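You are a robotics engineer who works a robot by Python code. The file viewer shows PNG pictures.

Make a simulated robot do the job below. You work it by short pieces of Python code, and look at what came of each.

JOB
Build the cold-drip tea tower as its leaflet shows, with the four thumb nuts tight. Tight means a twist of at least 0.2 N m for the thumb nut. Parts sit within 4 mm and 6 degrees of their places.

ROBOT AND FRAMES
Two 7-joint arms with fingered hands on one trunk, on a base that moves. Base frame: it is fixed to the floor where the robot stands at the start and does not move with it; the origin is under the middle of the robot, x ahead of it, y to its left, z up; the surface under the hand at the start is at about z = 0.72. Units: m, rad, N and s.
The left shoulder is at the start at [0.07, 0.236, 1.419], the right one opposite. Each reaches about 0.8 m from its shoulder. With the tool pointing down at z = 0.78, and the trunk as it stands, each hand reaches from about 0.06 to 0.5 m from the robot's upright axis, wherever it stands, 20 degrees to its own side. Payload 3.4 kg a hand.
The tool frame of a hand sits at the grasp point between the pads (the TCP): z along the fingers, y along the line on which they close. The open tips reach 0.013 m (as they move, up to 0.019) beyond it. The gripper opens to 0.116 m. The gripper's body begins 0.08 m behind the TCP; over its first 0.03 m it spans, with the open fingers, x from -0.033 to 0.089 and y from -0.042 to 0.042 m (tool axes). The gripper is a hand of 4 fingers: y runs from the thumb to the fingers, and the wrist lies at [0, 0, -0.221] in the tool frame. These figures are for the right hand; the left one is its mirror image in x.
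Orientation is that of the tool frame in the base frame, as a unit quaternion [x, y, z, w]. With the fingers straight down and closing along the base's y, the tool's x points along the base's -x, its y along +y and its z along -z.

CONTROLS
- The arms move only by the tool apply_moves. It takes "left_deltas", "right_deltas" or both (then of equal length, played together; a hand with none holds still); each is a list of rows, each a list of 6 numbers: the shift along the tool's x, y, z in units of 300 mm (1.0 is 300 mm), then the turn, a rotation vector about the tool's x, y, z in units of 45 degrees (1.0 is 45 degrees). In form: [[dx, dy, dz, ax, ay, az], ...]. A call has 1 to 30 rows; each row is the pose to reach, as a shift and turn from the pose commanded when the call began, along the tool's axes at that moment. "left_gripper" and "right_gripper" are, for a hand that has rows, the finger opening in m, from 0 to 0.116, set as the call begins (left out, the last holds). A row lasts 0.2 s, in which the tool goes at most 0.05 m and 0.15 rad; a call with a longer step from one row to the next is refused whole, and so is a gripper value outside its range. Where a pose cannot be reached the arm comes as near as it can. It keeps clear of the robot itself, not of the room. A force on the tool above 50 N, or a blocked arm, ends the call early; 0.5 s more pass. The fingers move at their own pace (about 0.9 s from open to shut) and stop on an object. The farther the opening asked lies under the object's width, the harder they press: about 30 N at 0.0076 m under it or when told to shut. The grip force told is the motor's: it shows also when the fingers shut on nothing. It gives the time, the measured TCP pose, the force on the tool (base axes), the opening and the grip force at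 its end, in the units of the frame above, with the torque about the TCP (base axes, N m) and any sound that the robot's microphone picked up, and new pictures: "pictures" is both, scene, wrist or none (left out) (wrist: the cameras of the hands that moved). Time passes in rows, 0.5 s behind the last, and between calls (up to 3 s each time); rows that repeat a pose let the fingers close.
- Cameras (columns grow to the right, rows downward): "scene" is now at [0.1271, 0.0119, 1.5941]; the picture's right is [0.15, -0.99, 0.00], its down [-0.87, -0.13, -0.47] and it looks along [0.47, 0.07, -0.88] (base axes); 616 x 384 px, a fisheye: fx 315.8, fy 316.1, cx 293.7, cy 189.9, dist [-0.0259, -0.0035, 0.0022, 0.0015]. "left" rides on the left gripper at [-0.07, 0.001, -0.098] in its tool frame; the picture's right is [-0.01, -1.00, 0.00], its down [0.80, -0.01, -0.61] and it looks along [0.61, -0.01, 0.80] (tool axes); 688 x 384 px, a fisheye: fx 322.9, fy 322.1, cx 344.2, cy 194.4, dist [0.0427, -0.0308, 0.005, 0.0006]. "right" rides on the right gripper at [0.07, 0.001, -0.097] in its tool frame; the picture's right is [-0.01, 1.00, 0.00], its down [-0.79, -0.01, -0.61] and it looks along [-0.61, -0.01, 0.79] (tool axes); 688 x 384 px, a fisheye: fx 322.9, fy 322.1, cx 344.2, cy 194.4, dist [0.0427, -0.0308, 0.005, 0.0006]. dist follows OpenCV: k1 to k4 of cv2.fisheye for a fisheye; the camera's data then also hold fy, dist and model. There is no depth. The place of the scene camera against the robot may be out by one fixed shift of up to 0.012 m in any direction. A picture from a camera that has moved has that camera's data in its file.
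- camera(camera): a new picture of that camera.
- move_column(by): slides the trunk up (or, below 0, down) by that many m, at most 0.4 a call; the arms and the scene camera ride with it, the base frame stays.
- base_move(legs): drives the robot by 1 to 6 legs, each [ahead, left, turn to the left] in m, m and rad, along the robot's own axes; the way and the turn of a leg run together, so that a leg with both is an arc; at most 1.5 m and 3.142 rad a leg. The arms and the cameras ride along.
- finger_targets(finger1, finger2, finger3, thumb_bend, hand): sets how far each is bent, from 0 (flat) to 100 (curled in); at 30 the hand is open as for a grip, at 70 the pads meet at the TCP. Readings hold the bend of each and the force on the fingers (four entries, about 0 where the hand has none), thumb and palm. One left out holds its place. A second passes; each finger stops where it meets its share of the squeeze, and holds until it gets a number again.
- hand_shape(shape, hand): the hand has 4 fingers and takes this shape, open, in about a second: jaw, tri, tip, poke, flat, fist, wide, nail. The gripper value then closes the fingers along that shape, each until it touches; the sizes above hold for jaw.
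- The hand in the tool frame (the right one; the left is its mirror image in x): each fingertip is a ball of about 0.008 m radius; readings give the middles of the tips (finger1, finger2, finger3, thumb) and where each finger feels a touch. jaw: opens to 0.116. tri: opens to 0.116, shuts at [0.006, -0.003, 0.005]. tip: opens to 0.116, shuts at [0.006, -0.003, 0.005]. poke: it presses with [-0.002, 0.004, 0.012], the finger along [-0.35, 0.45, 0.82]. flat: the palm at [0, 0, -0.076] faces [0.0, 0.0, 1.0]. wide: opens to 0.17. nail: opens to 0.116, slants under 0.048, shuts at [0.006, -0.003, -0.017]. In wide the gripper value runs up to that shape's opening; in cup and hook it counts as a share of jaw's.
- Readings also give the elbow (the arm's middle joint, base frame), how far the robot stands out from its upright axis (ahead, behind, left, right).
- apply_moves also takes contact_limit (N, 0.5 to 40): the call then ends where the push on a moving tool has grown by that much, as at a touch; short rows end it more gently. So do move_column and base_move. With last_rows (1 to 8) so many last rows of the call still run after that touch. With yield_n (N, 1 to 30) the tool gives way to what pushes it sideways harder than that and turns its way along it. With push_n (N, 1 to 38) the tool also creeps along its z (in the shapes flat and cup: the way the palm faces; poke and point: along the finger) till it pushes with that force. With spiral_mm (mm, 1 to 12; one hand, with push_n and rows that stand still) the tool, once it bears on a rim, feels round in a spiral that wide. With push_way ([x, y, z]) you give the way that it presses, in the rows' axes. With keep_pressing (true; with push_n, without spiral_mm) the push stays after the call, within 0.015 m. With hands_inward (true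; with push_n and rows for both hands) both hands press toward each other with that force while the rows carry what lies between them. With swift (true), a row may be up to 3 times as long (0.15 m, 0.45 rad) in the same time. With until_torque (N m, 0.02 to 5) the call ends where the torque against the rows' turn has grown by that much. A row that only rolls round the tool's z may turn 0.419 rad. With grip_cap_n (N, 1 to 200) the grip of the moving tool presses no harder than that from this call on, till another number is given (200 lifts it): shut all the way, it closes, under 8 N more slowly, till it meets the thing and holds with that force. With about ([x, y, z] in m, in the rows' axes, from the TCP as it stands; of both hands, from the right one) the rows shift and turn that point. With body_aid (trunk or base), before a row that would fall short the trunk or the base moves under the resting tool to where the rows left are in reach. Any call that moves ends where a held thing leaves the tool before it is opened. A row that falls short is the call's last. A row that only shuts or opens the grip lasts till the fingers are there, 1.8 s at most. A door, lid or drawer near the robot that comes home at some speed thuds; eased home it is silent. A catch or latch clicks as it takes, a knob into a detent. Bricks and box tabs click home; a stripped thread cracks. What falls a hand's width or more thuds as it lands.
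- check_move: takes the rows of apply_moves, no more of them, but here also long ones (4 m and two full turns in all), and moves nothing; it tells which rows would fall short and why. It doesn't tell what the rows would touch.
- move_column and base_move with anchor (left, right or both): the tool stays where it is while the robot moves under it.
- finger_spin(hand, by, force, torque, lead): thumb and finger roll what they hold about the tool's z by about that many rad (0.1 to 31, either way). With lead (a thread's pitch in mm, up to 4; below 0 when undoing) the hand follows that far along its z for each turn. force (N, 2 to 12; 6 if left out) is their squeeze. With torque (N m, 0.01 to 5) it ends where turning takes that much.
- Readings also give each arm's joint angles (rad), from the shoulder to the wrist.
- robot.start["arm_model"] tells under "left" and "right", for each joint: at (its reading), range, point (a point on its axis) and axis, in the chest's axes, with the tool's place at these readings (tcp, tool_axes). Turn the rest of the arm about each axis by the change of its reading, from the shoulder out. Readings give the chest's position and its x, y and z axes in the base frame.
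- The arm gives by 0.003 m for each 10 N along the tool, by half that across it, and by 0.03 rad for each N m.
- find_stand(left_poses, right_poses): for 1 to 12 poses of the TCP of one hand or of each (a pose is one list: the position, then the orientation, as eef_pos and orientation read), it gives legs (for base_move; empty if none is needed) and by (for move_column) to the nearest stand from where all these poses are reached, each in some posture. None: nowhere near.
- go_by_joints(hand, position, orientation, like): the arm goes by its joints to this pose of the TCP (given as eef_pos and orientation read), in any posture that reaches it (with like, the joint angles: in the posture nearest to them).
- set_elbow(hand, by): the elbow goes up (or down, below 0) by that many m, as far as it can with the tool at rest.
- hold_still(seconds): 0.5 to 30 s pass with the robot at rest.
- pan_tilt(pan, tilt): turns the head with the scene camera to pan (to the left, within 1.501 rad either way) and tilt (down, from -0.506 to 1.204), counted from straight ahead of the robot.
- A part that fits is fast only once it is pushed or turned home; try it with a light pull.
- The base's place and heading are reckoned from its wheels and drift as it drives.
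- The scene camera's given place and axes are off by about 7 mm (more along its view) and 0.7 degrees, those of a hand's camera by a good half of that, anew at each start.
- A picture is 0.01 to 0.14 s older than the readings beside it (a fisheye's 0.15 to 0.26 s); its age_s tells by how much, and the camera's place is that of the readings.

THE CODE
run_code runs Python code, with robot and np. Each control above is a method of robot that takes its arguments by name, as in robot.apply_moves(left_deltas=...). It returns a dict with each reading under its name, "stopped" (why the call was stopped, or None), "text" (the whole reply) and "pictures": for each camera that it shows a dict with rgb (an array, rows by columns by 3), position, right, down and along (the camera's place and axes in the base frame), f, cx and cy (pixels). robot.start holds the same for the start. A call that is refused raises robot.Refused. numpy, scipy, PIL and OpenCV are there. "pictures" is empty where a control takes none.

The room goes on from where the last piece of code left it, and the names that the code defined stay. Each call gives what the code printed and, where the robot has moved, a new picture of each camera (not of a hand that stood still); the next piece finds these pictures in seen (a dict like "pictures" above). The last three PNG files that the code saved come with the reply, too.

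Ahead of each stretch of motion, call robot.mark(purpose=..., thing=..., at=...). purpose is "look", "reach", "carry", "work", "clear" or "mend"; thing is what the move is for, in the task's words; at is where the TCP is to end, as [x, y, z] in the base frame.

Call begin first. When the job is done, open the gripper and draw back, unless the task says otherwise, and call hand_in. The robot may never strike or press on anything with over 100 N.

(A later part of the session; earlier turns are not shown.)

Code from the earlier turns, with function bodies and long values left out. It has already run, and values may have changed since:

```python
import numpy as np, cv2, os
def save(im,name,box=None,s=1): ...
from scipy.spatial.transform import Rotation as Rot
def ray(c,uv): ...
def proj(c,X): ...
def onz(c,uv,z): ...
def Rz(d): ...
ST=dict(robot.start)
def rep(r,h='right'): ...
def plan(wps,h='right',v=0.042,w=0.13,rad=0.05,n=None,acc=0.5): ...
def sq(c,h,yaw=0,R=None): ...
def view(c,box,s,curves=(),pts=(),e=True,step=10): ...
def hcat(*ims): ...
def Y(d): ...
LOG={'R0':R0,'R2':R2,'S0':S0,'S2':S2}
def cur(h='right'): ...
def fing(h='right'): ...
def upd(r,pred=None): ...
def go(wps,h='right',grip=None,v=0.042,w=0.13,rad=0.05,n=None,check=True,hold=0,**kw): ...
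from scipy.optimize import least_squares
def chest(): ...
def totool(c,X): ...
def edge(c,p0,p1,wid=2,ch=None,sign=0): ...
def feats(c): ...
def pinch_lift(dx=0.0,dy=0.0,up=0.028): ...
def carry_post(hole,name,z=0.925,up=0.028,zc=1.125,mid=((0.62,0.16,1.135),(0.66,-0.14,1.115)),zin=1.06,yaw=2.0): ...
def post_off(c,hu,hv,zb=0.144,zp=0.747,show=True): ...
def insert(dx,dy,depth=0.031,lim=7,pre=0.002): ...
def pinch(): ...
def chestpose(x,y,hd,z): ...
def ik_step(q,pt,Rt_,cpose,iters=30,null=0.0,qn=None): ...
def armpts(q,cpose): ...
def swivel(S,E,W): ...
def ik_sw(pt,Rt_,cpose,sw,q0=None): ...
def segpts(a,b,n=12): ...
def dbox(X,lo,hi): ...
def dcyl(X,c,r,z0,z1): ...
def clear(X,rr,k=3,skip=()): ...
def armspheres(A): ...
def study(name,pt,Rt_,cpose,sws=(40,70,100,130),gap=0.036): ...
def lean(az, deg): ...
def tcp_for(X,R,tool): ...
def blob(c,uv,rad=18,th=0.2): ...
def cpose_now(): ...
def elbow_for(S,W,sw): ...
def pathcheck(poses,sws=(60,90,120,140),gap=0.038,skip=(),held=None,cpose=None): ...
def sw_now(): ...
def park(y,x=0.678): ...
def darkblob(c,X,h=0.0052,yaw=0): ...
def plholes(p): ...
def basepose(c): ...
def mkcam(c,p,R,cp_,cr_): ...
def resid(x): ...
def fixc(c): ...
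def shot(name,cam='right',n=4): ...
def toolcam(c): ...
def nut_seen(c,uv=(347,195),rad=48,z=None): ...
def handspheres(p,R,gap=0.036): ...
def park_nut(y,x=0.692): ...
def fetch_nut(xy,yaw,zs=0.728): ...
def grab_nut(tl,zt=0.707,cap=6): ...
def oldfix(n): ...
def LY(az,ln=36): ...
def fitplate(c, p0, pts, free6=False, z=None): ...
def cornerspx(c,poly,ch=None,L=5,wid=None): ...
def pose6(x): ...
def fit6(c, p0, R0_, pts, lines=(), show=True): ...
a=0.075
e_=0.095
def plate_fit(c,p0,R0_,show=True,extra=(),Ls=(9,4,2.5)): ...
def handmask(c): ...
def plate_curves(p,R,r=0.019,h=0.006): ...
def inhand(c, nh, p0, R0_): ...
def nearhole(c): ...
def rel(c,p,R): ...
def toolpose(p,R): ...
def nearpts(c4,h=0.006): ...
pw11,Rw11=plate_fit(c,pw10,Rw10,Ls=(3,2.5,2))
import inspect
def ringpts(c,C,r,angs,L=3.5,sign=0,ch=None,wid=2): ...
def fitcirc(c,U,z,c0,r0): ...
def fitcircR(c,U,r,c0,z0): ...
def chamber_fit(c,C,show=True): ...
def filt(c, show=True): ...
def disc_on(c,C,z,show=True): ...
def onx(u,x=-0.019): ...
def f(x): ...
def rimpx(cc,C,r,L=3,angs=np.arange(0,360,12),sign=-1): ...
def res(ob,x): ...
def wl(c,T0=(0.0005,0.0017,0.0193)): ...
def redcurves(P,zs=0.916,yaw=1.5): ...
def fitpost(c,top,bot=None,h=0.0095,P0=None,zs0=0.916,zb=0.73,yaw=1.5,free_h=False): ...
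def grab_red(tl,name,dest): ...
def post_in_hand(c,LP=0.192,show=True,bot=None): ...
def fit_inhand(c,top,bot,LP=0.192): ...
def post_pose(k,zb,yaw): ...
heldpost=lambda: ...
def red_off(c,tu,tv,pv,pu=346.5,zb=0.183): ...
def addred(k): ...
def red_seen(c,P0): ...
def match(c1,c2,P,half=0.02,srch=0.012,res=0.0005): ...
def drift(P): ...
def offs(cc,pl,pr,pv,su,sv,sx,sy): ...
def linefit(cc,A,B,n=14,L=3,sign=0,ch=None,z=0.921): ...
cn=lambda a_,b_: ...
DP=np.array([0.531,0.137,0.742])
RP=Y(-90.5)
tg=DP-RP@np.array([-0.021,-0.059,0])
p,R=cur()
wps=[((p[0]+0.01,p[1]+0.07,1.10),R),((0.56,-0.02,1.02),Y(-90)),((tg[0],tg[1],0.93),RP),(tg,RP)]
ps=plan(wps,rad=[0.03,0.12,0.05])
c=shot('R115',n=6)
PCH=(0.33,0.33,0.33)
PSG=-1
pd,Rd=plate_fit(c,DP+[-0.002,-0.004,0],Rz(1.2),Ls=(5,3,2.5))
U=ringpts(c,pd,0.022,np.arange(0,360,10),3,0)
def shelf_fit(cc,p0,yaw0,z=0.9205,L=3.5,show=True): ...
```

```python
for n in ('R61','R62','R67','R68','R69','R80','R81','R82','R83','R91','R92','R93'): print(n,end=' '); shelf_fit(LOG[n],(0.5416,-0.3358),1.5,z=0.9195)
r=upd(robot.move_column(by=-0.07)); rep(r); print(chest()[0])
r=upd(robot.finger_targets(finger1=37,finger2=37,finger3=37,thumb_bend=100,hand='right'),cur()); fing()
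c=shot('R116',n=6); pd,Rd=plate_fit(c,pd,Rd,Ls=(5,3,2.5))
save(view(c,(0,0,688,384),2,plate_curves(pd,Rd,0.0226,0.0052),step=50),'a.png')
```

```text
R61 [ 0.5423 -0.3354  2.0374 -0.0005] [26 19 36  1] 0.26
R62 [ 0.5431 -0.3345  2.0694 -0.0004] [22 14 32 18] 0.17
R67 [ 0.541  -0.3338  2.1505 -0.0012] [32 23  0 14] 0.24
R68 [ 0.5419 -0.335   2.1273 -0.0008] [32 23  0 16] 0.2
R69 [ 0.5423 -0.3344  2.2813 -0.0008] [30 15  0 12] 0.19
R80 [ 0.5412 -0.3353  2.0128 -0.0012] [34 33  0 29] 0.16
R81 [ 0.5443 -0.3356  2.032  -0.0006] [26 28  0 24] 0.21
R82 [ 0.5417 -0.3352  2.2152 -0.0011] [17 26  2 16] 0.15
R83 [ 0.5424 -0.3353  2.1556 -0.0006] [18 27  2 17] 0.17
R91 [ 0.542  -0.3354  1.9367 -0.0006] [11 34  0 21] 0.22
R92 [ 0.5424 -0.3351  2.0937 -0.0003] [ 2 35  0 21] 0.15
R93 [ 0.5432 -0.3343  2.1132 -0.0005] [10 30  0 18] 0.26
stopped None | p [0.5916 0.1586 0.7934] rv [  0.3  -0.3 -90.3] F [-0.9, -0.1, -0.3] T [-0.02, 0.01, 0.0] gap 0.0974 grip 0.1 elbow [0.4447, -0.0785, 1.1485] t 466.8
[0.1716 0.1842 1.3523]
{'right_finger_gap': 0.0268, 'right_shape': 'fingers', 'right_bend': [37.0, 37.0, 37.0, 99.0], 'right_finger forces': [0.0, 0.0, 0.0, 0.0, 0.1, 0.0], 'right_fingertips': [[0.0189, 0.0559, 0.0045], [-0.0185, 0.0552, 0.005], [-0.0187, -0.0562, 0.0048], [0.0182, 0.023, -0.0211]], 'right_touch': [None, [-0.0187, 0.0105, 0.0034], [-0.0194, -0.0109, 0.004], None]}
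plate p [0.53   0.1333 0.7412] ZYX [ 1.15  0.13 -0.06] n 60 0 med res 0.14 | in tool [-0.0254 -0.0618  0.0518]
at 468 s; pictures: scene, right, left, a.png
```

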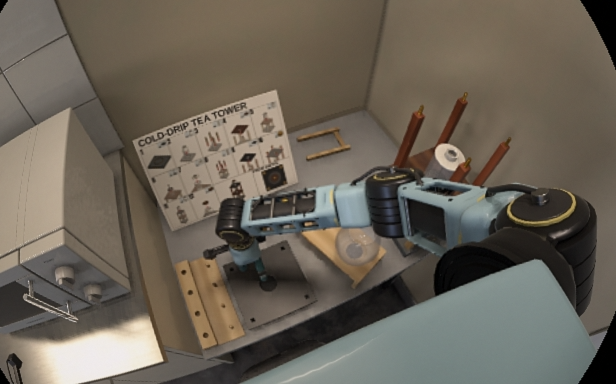

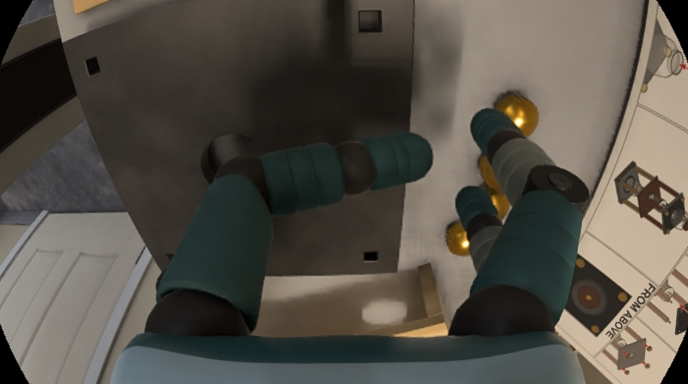

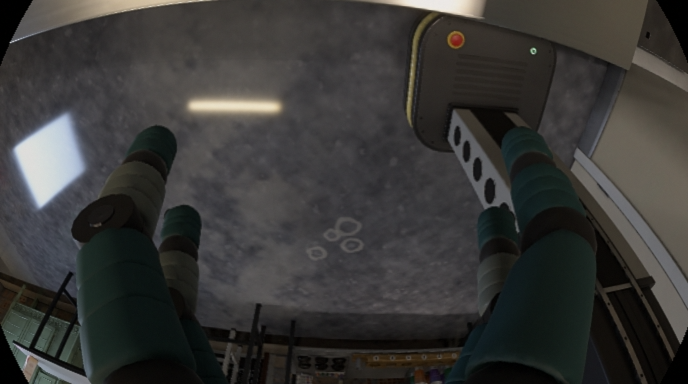

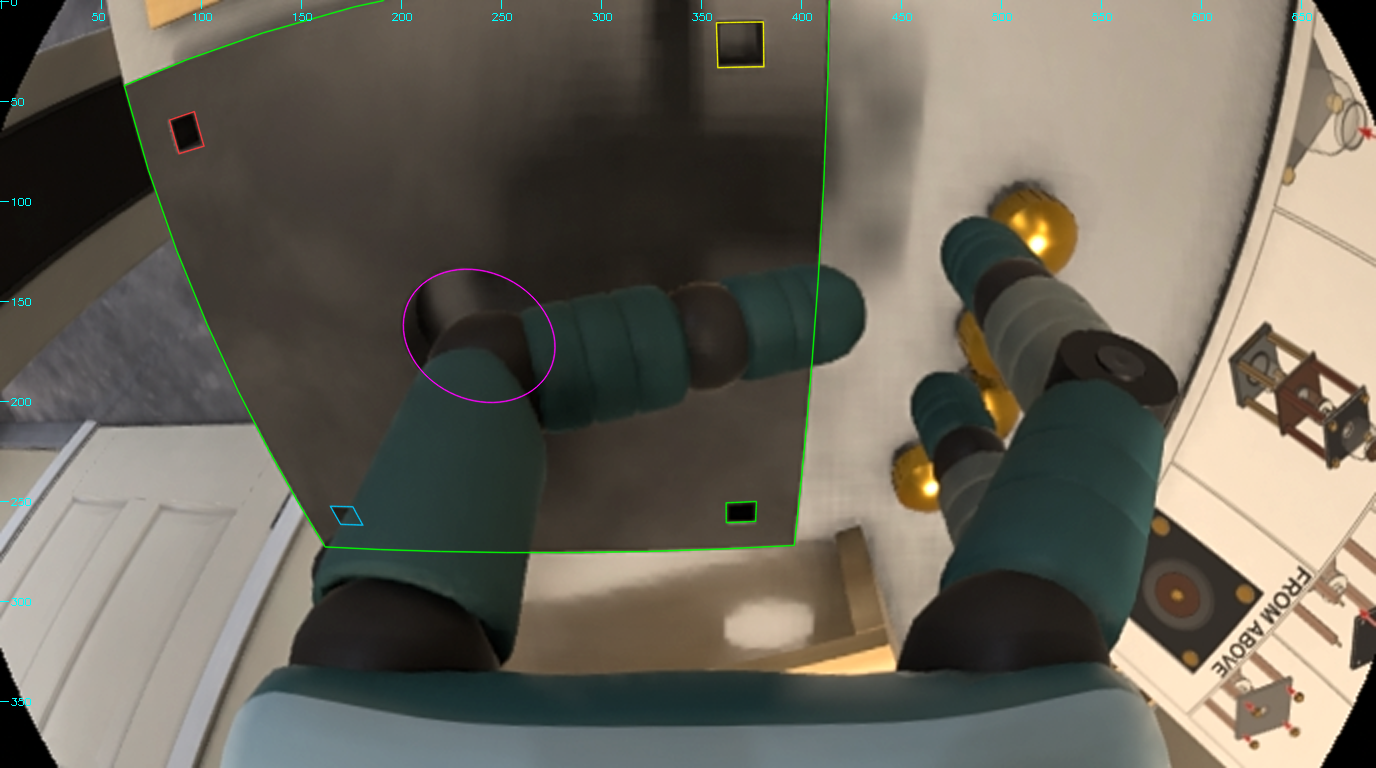

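```python
cc=LOG['R62']; x=shelf_fit(cc,(0.5416,-0.3358),1.5,z=0.9186)
PCH=(1,0,-1);PSG=1; pp,RR=plate_fit(cc,pw11,Rw11,Ls=(3,2.5,2)); PCH=(0.33,0.33,0.33); PSG=-1
cv=[sq(np.r_[x[:2],0.9186],0.0946,x[2]),sq(pp,0.095,R=RR)]
save(np.vstack([hcat(view(cc,(50,0,200,90),5,cv),view(cc,(380,0,450,90),5,cv)),hcat(view(cc,(130,210,280,300),5,cv),view(cc,(380,210,450,300),5,cv))]),'a.png')
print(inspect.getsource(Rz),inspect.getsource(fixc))
```

```text
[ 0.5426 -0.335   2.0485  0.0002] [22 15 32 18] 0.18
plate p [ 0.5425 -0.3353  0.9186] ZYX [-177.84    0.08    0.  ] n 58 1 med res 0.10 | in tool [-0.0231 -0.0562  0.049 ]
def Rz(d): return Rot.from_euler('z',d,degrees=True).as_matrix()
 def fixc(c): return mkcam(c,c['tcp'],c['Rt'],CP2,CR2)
at 468 s; pictures: a.png
```

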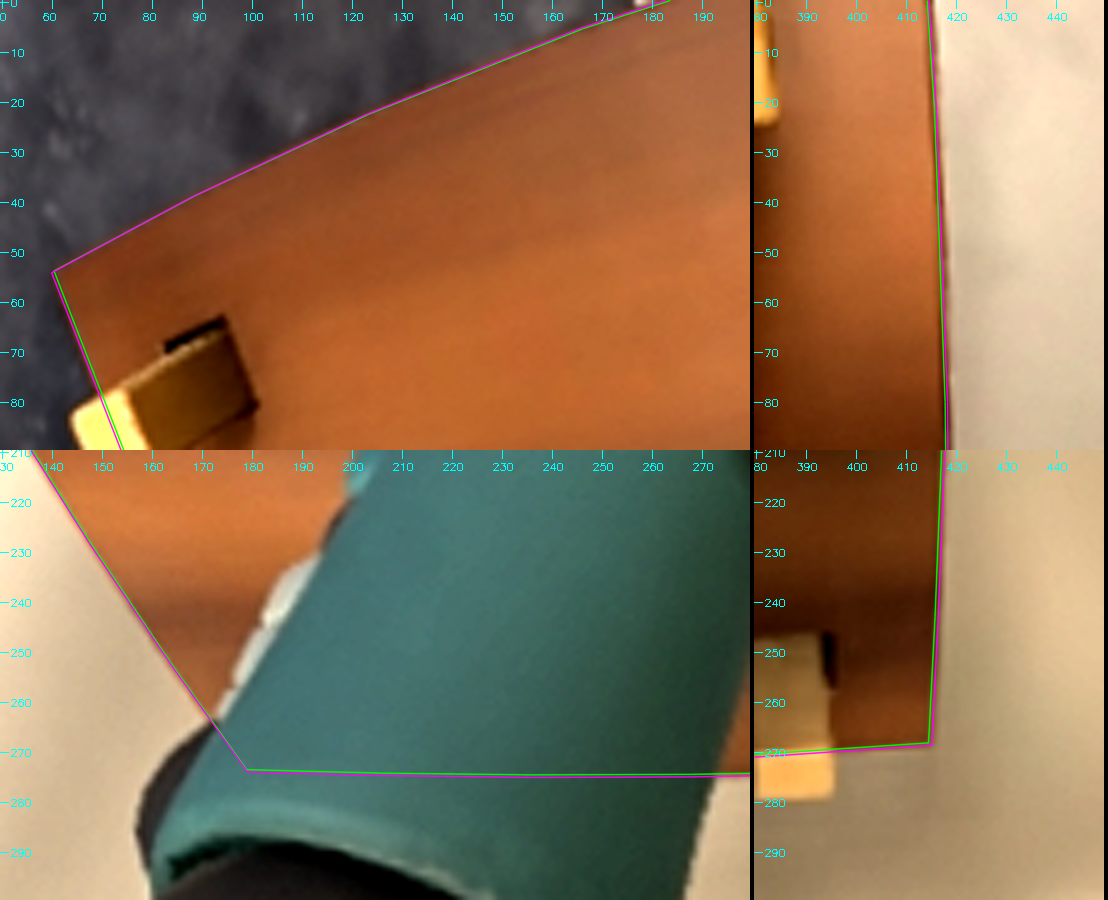

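```python
RP=Y(-92.3); tg=pd-RP@np.array([-0.022,-0.0588,0]); tg[2]=0.742; print(tg)
r=go([((tg[0],tg[1],0.765),RP),(tg,RP)],v=0.008,rad=0.008,contact_limit=3)
c=shot('R117',n=6); pd,Rd=plate_fit(c,pd,Rd,Ls=(5,3,2.5))
save(view(c,(0,0,688,384),2,plate_curves(pd,Rd,0.0226,0.0052),step=50),'a.png')
```

```text
[0.5897 0.153  0.742 ]
stopped None | p [0.5902 0.1529 0.7416] rv [  0.    0.1 -92.3] F [-0.4, -0.4, 0.0] T [-0.03, 0.01, 0.0] gap 0.0273 grip 0.0 elbow [0.4315, -0.0444, 1.1391] t 470.9
plate p [0.5282 0.1332 0.7434] ZYX [ 1.22 -2.15 -0.1 ] n 49 0 med res 0.05 | in tool [-0.0222 -0.0611 -0.0017]
at 471 s; pictures: scene, right, a.png
```

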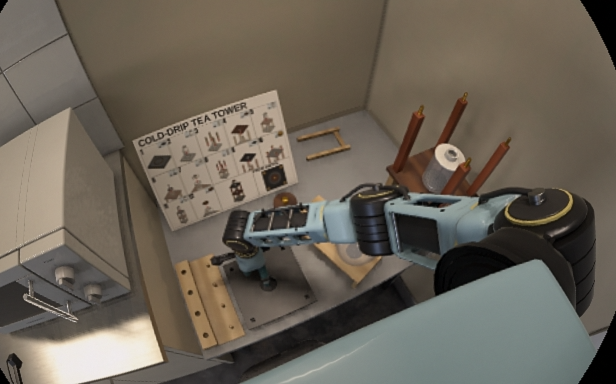

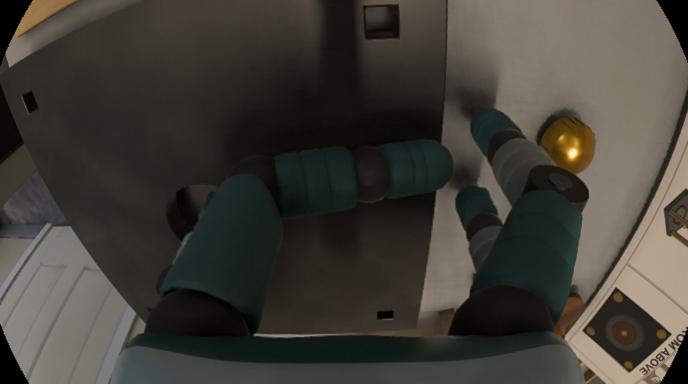

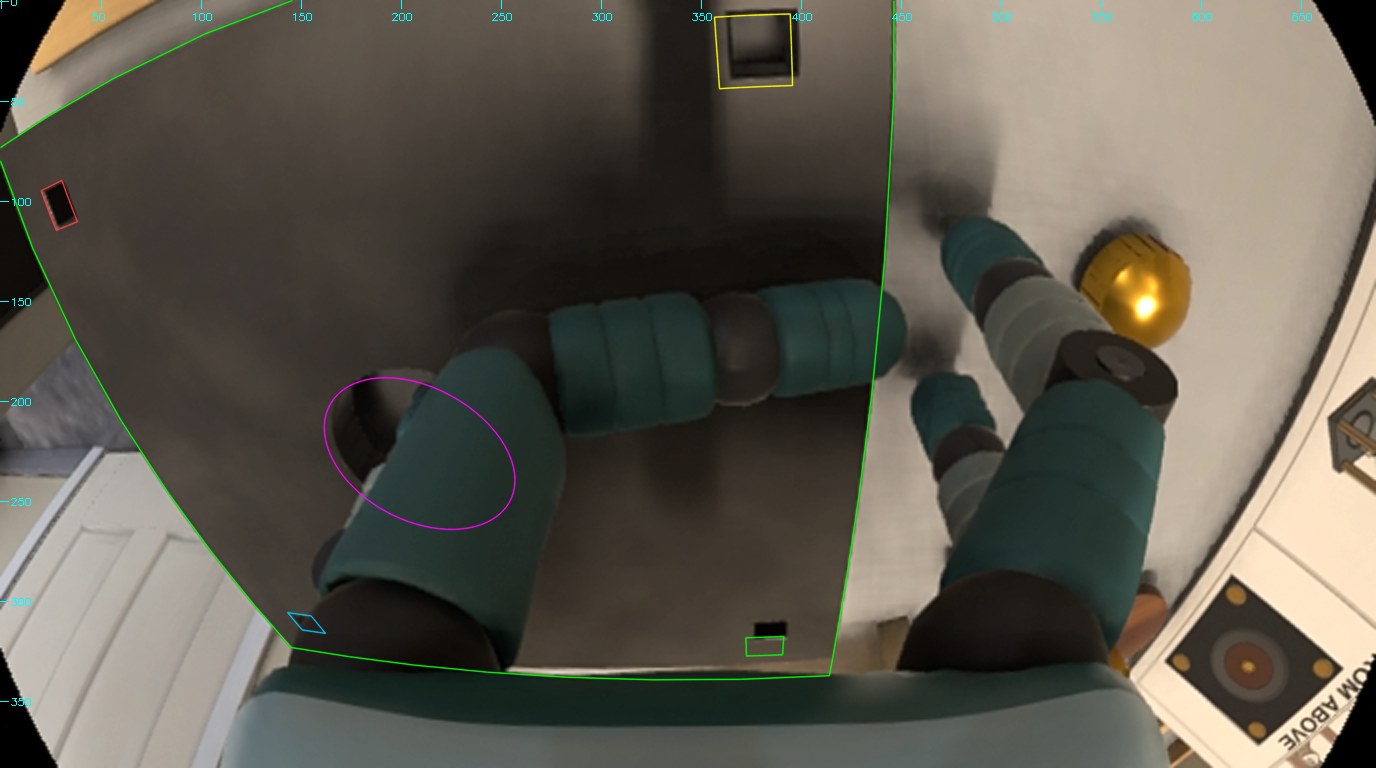

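```python
r=upd(robot.finger_targets(finger1=60,finger2=57,finger3=62,hand='right'),cur()); fing(); rep(r)
c=shot('R118',n=8)
def sqblob(c,u0,w,thr=0.6):
    x0,y0=int(max(0,u0[0]-w[0])),int(max(0,u0[1]-w[1])); im=c['rgb'][y0:int(u0[1]+w[1])+1,x0:int(u0[0]+w[0])+1].astype(float).mean(2); im=cv2.resize(im,None,fx=6,fy=6,interpolation=cv2.INTER_CUBIC)
    bg=np.median(np.r_[im[0],im[-1],im[:,0],im[:,-1]]); lo=np.percentile(im,1); n,lab,st,ce=cv2.connectedComponentsWithStats((im<bg*thr+lo*(1-thr)).astype(np.uint8))
    i=1+np.argmax(st[1:,4]); hull=cv2.convexHull(np.argwhere(lab==i)[:,::-1].astype(np.int32)); M=cv2.moments(hull)
    return np.array([x0+(M['m10']/M['m00']+0.5)/6-0.5,y0+(M['m01']/M['m00']+0.5)/6-0.5])
save(hcat(view(c,(350,0,420,55),7),view(c,(10,75,60,130),7),view(c,(360,295,430,335),7)),'a.png')
```

```text
{'right_finger_gap': 0.0155, 'right_shape': 'fingers', 'right_bend': [53.0, 51.0, 42.0, 100.0], 'right_finger forces': [7.0, 6.9, 13.2, 0.0, 0.0, 0.1], 'right_fingertips': [[0.0183, 0.0317, 0.0075], [-0.0194, 0.0357, 0.0065], [-0.0189, -0.048, 0.0055], [0.0183, 0.0242, -0.0233]], 'right_touch': [[0.0174, 0.0268, 0.0038], [-0.0186, 0.0293, 0.0042], [-0.0187, -0.0431, 0.0045], None]}
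stopped None | p [0.5902 0.153  0.7414] rv [ -0.    0.1 -92.3] F [1.4, 0.2, 0.1] T [-0.07, 0.1, 0.0] gap 0.0155 grip 13.5 elbow [0.4316, -0.0453, 1.138] t 472.2
at 472 s; pictures: scene, right, a.png
```

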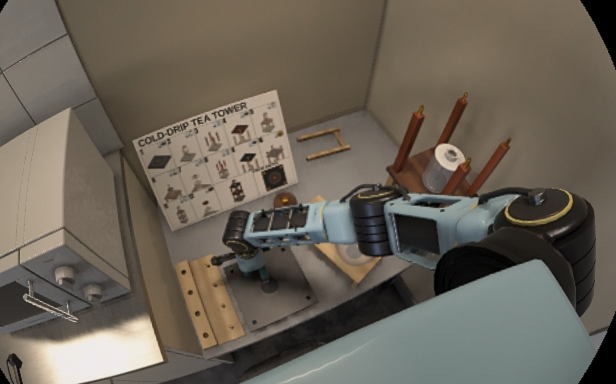

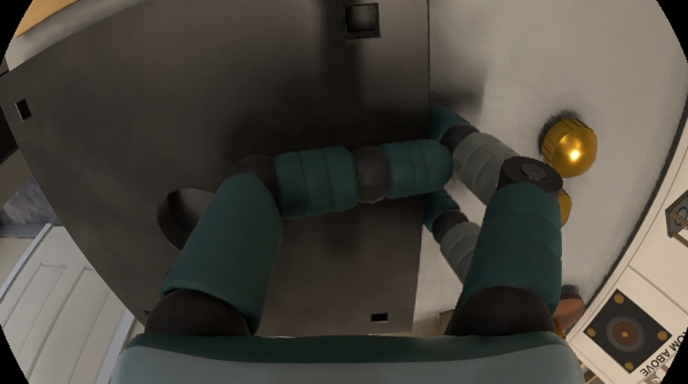

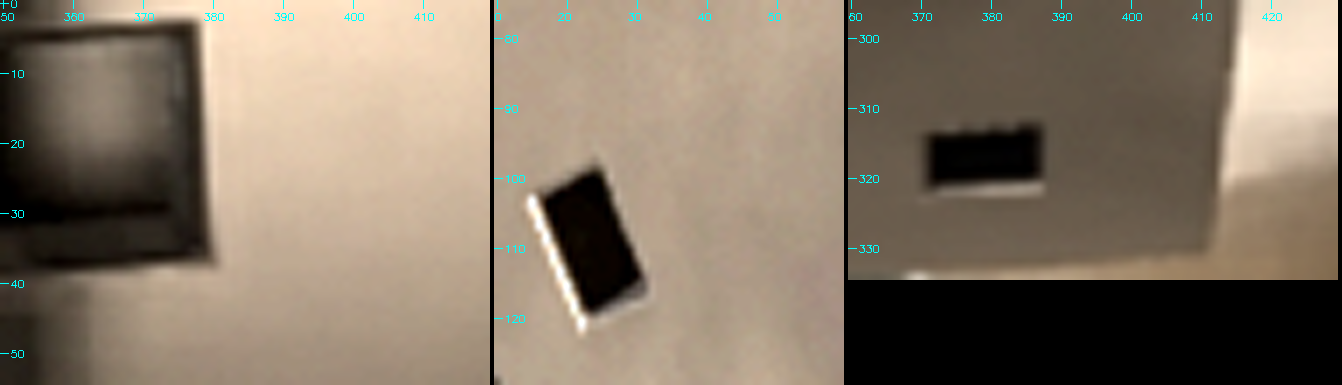

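```python
def dark_fit(c,p0,R0_,show=True):
    p,R=p0,R0_
    for it in range(2):
        pts=[]
        for k,w in (((a,a),(26,25)),((-a,a),(15,17)),((a,-a),(14,9))):
            m=np.r_[k,0]; u=proj(c,p+R@m)[0]; ub=sqblob(c,u,w,0.75 if k==(a,a) else 0.55)
            if k==(-a,a): ub=ub+[-0.9,0.5]
            if k==(a,-a): ub=ub+[0,0.7]
            pts.append((m,ub))
        lines=[]
        def add(A,B,ts,L):
            A=np.array(A,float);B=np.array(B,float)
            for t in ts:
                M=A+(B-A)*t; u=proj(c,p+R@M)[0]; u2=proj(c,p+R@(M+(B-A)*0.01))[0]
                if not(6<u[0]<680 and 5<u[1]<326) or HM[int(u[1]),int(u[0])]: continue
                dd=(u2-u)/np.linalg.norm(u2-u); nn=np.array([-dd[1],dd[0]])
                if (proj(c,p+R@(M*0.98))[0]-u)@nn<0: nn=-nn
                lines.append((A,B,edge(c,u-L*nn,u+L*nn,3,None,0)))
        HM=handmask(c); L=5 if it==0 else 2.5
        if it>0:
            add((e_,e_,0),(e_,-e_,0),np.linspace(0.05,0.95,24),L); add((-e_,e_,0),(-e_,-e_,0),np.linspace(0.05,0.95,18),L); add((-e_,e_,0),(e_,e_,0),np.linspace(0.03,0.5,10),L)
        def f(x):
            pp=p+x[:3]; RR=Rot.from_rotvec(x[3:]).as_matrix()@R; r=[]
            for m,u in pts: r+=list(2*(proj(c,pp+RR@m)[0]-u))
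            for A,B,u in lines:
                n=np.cross(pp+RR@A-c['position'],pp+RR@B-c['position']); r.append(322*(ray(c,u)[0]@n)/np.linalg.norm(n))
            return np.r_[r,x[:3]/0.02,x[3:]/0.2]
        s_=least_squares(f,np.zeros(6),x_scale=[0.001]*3+[0.01]*3,loss='soft_l1',f_scale=0.5); p=p+s_.x[:3]; R=Rot.from_rotvec(s_.x[3:]).as_matrix()@R
    if show: print('p',p,'ZYX',Rot.from_matrix(R).as_euler('ZYX',degrees=True).round(2),'n',len(lines),'holes',s_.fun[:6].round(1),'med %.2f'%np.median(abs(s_.fun)),'tool',totool(c,p)[0])
    return p,R
pd,Rd=fit6(c,np.array([0.525,0.133,0.7415]),Rz(3),[((a,a,0),(361.5,20.5)),((-a,a,0),(23.5,109.5)),((a,-a,0),(379,317.7)),((e_,-e_,0),(412,330.5))])
pd,Rd=dark_fit(c,pd,Rd); HP,HR=rel(c,pd,Rd)
p,R=cur()
robot.mark(purpose='carry',thing='dark top plate',at=[0.605,-0.313,1.128])
r=go([(p+[0,0,0.012],R)],v=0.004,hold=2); fing(); print(ST['right_mean force'])
c=shot('R119',n=8); p,R=cur(); pd2,Rd2=dark_fit(c,p+R@HP,R@HR)
save(view(c,(0,0,688,384),2,plate_curves(pd2,Rd2,0.0226,0.0052),step=50),'a.png')
```

```text
p [0.5259 0.1326 0.7426] euler zyx [ 1.92  3.4  -3.41] sd [0.0008 0.0003 0.0003] [5.   5.07 0.39] res [-0.   0.  -0.   0.   0.2 -0.5 -0.1  0.4]
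p [0.5259 0.1333 0.7434] ZYX [ 1.27  9.79 -9.85] n 36 holes [  5.6 -10.1  -2.1  -0.2   1.    0.2] med 0.76 tool [-0.0222 -0.0634 -0.0019]
stopped None | p [0.5896 0.1534 0.7537] rv [  0.1   0.  -92.3] F [0.1, -0.5, -2.1] T [0.07, -0.14, -0.04] gap 0.0139 grip 11.4 elbow [0.4331, -0.0584, 1.1384] t 473.9
{'right_finger_gap': 0.0139, 'right_shape': 'fingers', 'right_bend': [56.0, 53.0, 42.0, 100.0], 'right_finger forces': [4.3, 6.7, 12.1, 0.0, 0.0, 0.0], 'right_fingertips': [[0.0195, 0.0285, 0.0063], [-0.0186, 0.0325, 0.0057], [-0.0189, -0.048, 0.0055], [0.0183, 0.0242, -0.0233]], 'right_touch': [[0.0179, 0.0267, -0.0037], [-0.0188, 0.0294, -0.0034], [-0.0177, -0.0428, -0.0002], None]}
[-0.31, 0.03, -1.65]
p [0.5237 0.1338 0.7533] ZYX [ -0.24  13.35 -19.66] n 40 holes [ 6.2 -1.4 -8.4 -0.9  1.3  0.1] med 0.92 tool [-0.0223 -0.065   0.0003]
at 474 s; pictures: scene, right, a.png
```

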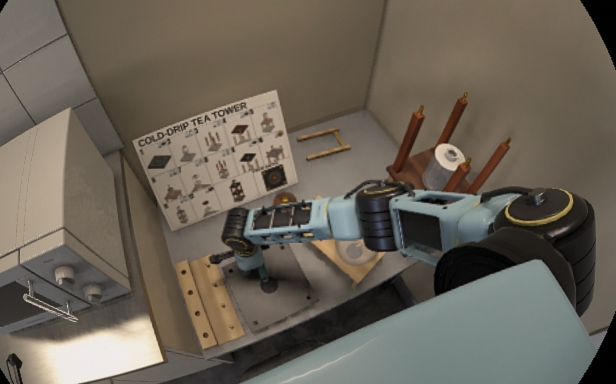

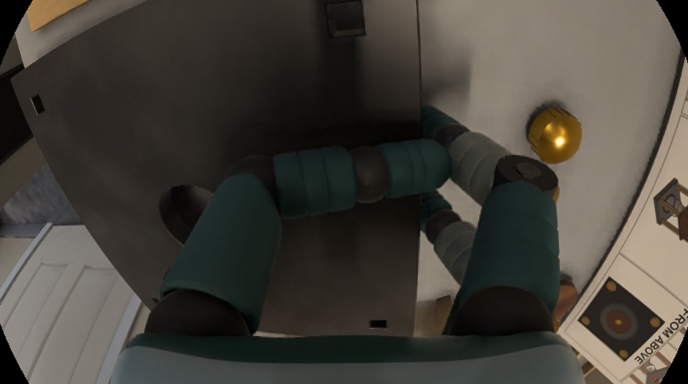

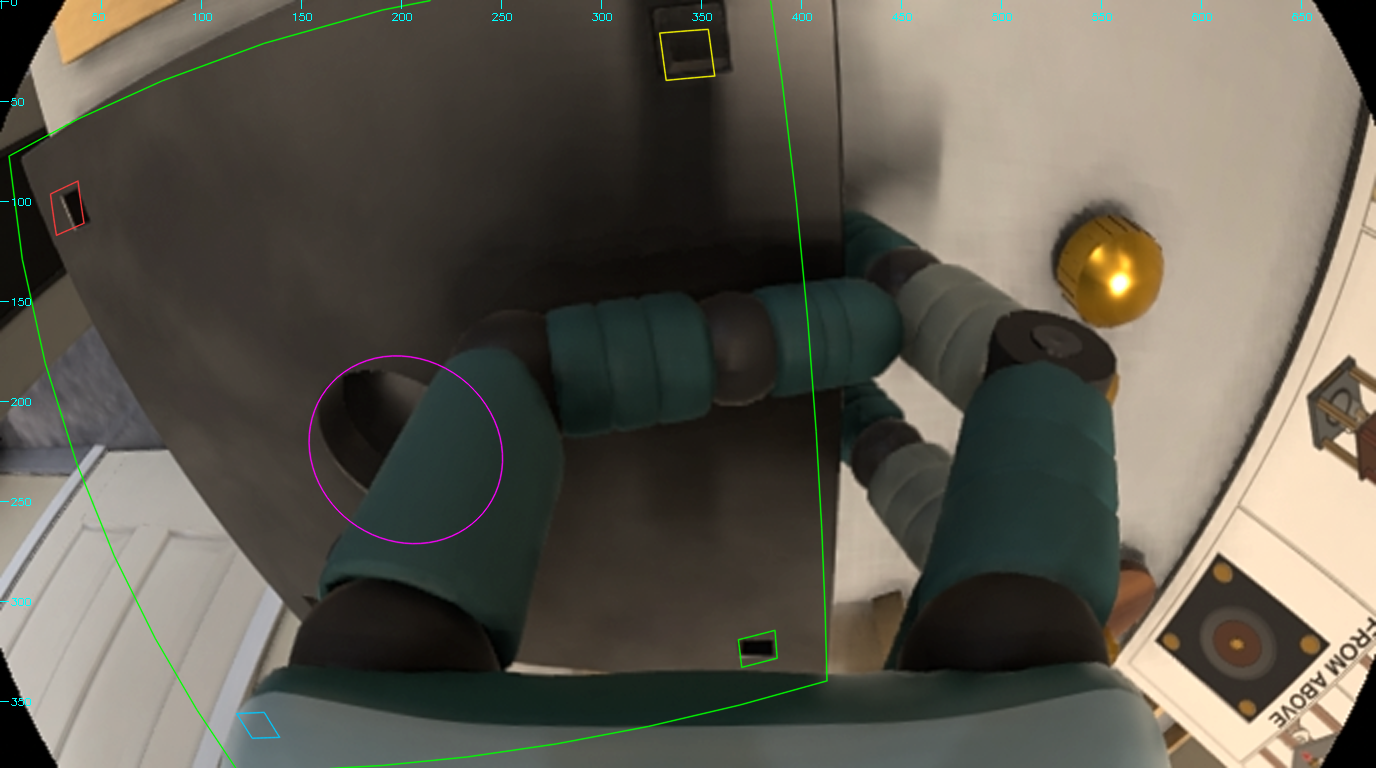

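```python
p,R=cur()
robot.mark(purpose='mend',thing='dark top plate',at=[float(p[0]),float(p[1]),0.7445])
r=go([((p[0],p[1],0.7435),R)],v=0.004,contact_limit=5)
r=upd(robot.finger_targets(finger1=42,finger2=40,finger3=36,hand='right'),cur()); fing(); rep(r)
c=shot('R120',n=8)
save(view(c,(0,0,688,384),2,step=50),'a.png')
save(hcat(view(c,(320,0,440,55),6),view(c,(0,60,60,130),6),view(c,(360,295,430,335),6)),'b.png')
```

```text
stopped None | p [0.5887 0.1535 0.7455] rv [ -0.6   0.4 -92.4] F [1.4, 0.8, 0.8] T [-0.08, 0.27, 0.02] gap 0.0146 grip 13.3 elbow [0.4347, -0.0476, 1.1373] t 475.2
{'right_finger_gap': 0.0224, 'right_shape': 'fingers', 'right_bend': [42.0, 39.0, 36.0, 100.0], 'right_finger forces': [0.1, 0.1, 0.1, 0.0, 0.0, 0.0], 'right_fingertips': [[0.019, 0.0494, 0.0049], [-0.0188, 0.0522, 0.0048], [-0.0189, -0.0578, 0.0055], [0.0183, 0.0242, -0.0233]], 'right_touch': [[0.0175, 0.0259, -0.0033], [-0.0197, 0.0298, -0.0024], [-0.0178, -0.0426, 0.0015], None]}
stopped None | p [0.5888 0.1532 0.7452] rv [ -0.4   0.3 -92.4] F [0.9, 0.3, 0.3] T [-0.01, -0.01, -0.01] gap 0.0224 grip 0.0 elbow [0.4344, -0.0481, 1.1348] t 476.3
at 476 s; pictures: scene, right, a.png, b.png
```

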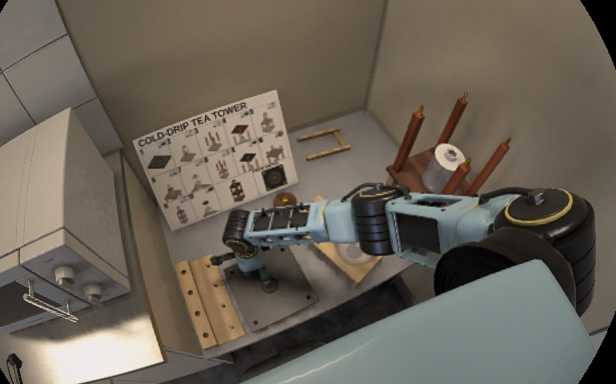

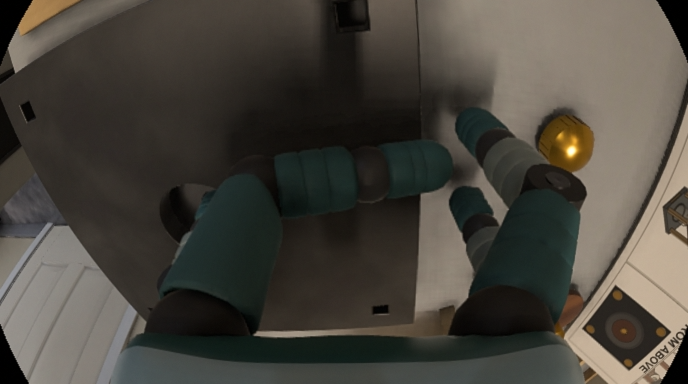

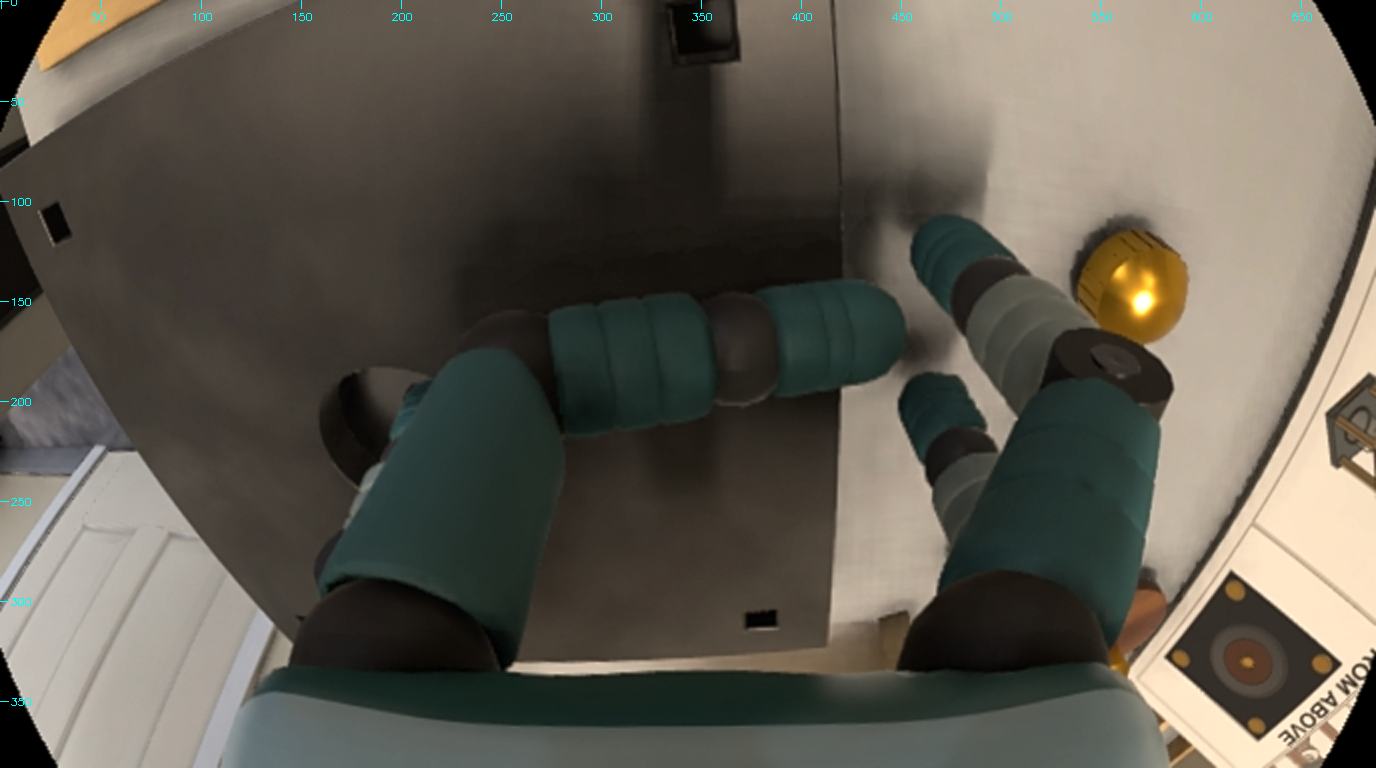

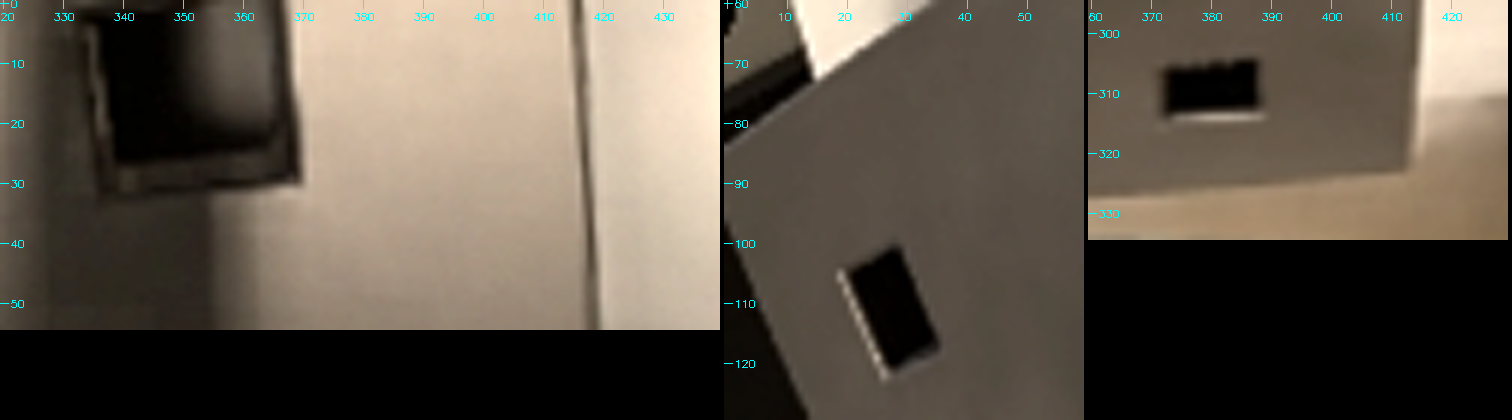

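```python
def dark_fit(c,p0,R0_,show=True,level=False,Ls=(3.5,2.5,2)):
    p,R=p0,R0_; HM=handmask(c); HM[326:]=True; h=0.0052
    for it,L in enumerate(Ls):
        lines=[]; rp=[]; pts=[]
        def add(A,B,ts,inside,sg,wid=3,wt=1):
            A=np.array(A,float);B=np.array(B,float)
            for t in ts:
                M=A+(B-A)*t; u=proj(c,p+R@M)[0]; u2=proj(c,p+R@(M+(B-A)*0.01))[0]
                if not(5<u[0]<680 and 3<u[1]<380) or HM[int(u[1]),int(u[0])] or np.hypot(u[0]-344,u[1]-194)>352: continue
                dd=(u2-u)/np.linalg.norm(u2-u); nn=np.array([-dd[1],dd[0]])
                if (proj(c,p+R@(M+(np.array(inside)-M)*0.05))[0]-u)@nn<0: nn=-nn
                lines.append((A,B,edge(c,u-L*nn,u+L*nn,wid,None,sg),wt))
        O=(0,0,0)
        add((e_,e_,0),(e_,-e_,0),np.linspace(0.05,0.97,24),O,-1); add((-e_,e_,0),(-e_,-e_,0),np.linspace(0.05,0.95,18),O,0); add((-e_,e_,0),(e_,e_,0),np.linspace(0.03,0.5,10),O,0); add((-e_,-e_,0),(e_,-e_,0),np.linspace(0.4,0.97,10),O,-1)
        K=[(a-h,a-h,0),(a+h,a-h,0),(a+h,a+h,0),(a-h,a+h,0)]
        for i in range(4): add(K[i],K[(i+1)%4],(0.2,0.4,0.6,0.8),(a,a,0),-1,2,1)
        for k,w,o in (((-a,a),(15,17),(-0.9,0.5)),((a,-a),(14,9),(0,0.7))):
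            m=np.r_[k,0]; u=proj(c,p+R@m)[0]
            if u[1]<325 and u[0]>14: pts.append((m,sqblob(c,u,w,0.55)+o))
        def f(x):
            pp=p+x[:3]; RR=Rot.from_rotvec(x[3:]).as_matrix()@R; r=[]
            for m,u in pts: r+=list(2*(proj(c,pp+RR@m)[0]-u))
            for A,B,u,wt in lines:
                n=np.cross(pp+RR@A-c['position'],pp+RR@B-c['position']); r.append(wt*322*(ray(c,u)[0]@n)/np.linalg.norm(n))
            return np.r_[r,x[:3]/0.01,x[3:]/0.05,RR[2,:2]*(3000 if level else 0)]
        s_=least_squares(f,np.zeros(6),x_scale=[0.001]*3+[0.01]*3,loss='soft_l1',f_scale=0.4); p=p+s_.x[:3]; R=Rot.from_rotvec(s_.x[3:]).as_matrix()@R
    if show: print('p',p,'ZYX',Rot.from_matrix(R).as_euler('ZYX',degrees=True).round(2),'n',len(lines),'holes',s_.fun[:2*len(pts)].round(1),'med %.2f'%np.median(abs(s_.fun)),'tool',totool(c,p)[0])
    return p,R
def levelfit(c,pts,p0,y0):
    s=least_squares(lambda x:np.concatenate([proj(c,x[:3]+Rz(x[3])@np.array(m,float))[0]-u for m,u in pts]),np.r_[p0,y0],x_scale=[0.001]*3+[0.5]); print(s.x,s.fun.round(1)); return s.x[:3],Rz(s.x[3])
h=0.0052
pd,Rd=levelfit(c,[((a-h,a-h,0),(336,32.5)),((a+h,a-h,0),(370,30)),((-a,a,0),(26.7,111.5)),((a,-a,0),(380,309.5)),((e_,-e_,0),(413.3,323))],(0.522,0.134,0.7415),3)
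pd,Rd=dark_fit(c,pd,Rd)
print('first grip:'); p1,R1=levelfit(LOG['R118'],[((a,a,0),(361.5,20.5)),((-a,a,0),(23.5,109.5)),((a,-a,0),(379,317.7)),((e_,-e_,0),(412,330.5))],(0.525,0.133,0.7415),3); dark_fit(LOG['R118'],p1,R1)
save(view(c,(0,0,688,384),2,plate_curves(pd,Rd,0.0226,0.0052),step=50),'a.png')
```

```text
[0.5231 0.1333 0.7429 3.6157] [-0.6  0.8  0.  -0.5  0.5 -0.8  0.2  0.2  0.5  0.6]
p [0.5231 0.1328 0.7425] ZYX [ 3.58  0.38 -0.09] n 55 holes [ 1.5 -0.3 -0.2 -1.6] med 0.14 tool [-0.0231 -0.0647  0.0032]
first grip:
[0.5259 0.1329 0.7415 2.7088] [ 0.3  0.5 -1.1  0.2  0.1 -1.1  0.  -0.2]
p [0.5256 0.1328 0.7411] ZYX [ 2.76 -0.17 -0.21] n 53 holes [ 1.4 -0.1 -0.7 -1.2] med 0.14 tool [-0.0228 -0.0637  0.0004]
at 476 s; pictures: a.png
```

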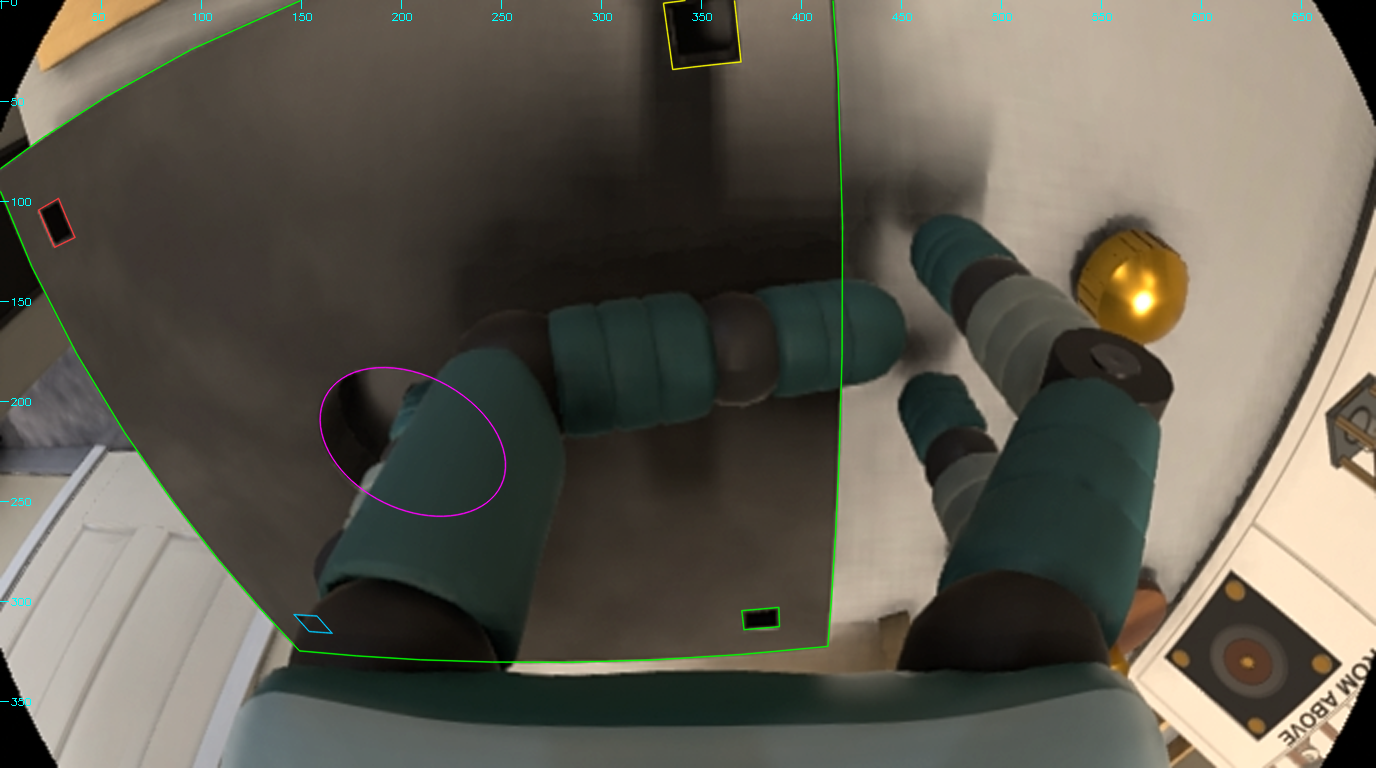

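```python
p,R=cur(); RP=Y(-92.4); tg=pd-RP@np.array([-0.0225,-0.057,0]); tg[2]=p[2]-0.0004; print(tg)
r=go([(tg,RP)],v=0.005)
c=shot('R121',n=6); pd,Rd=dark_fit(c,pd,Rd,level=True)
r=upd(robot.finger_targets(finger1=55,finger2=52,finger3=64,hand='right'),cur()); fing(); rep(r)
c=shot('R122',n=8); u=sqblob(c,proj(c,pd+Rd@[a,-a,0])[0],(20,12),0.55); print(u,proj(c,pd+Rd@[a,-a,0])[0])
pd,Rd=dark_fit(c,pd,Rd,Ls=(9,4,2.5,2))
save(view(c,(0,0,688,384),2,plate_curves(pd,Rd,0.0226,0.0052),step=50),'a.png')
```

```text
[0.581  0.1529 0.7448]
stopped None | p [0.5817 0.1526 0.7442] rv [  0.2  -0.1 -92.4] F [-0.6, -0.1, -0.4] T [-0.02, 0.0, -0.02] gap 0.0224 grip 0.1 elbow [0.429, -0.0496, 1.1332] t 477.8
p [0.5233 0.1325 0.7431] ZYX [3.59 0.   0.  ] n 53 holes [ 0.7 -0.1 -0.6  0.3] med 0.32 tool [-0.0225 -0.0576  0.0009]
{'right_finger_gap': 0.0135, 'right_shape': 'fingers', 'right_bend': [55.0, 51.0, 42.0, 100.0], 'right_finger forces': [6.4, 7.1, 12.8, 0.1, 0.0, 0.0], 'right_fingertips': [[0.0193, 0.0299, 0.0052], [-0.0196, 0.035, 0.0051], [-0.0193, -0.0496, 0.0068], [0.0183, 0.0242, -0.0233]], 'right_touch': [[0.0177, 0.0248, 0.0054], [-0.0187, 0.029, 0.0051], [-0.0178, -0.0433, 0.0054], None]}
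stopped None | p [0.5824 0.1526 0.7438] rv [  0.1  -0.  -92.4] F [0.8, -0.3, 0.6] T [-0.03, 0.08, 0.04] gap 0.0135 grip 12.6 elbow [0.429, -0.0496, 1.1332] t 479.0
[381.4126 310.5559] [391.6153 311.4979]
p [0.5226 0.131  0.7441] ZYX [2.32 1.1  1.54] n 55 holes [ 1.6 -7.2 11.3  0. ] med 0.46 tool [-0.0241 -0.0588 -0.0005]
at 479 s; pictures: scene, right, a.png
```

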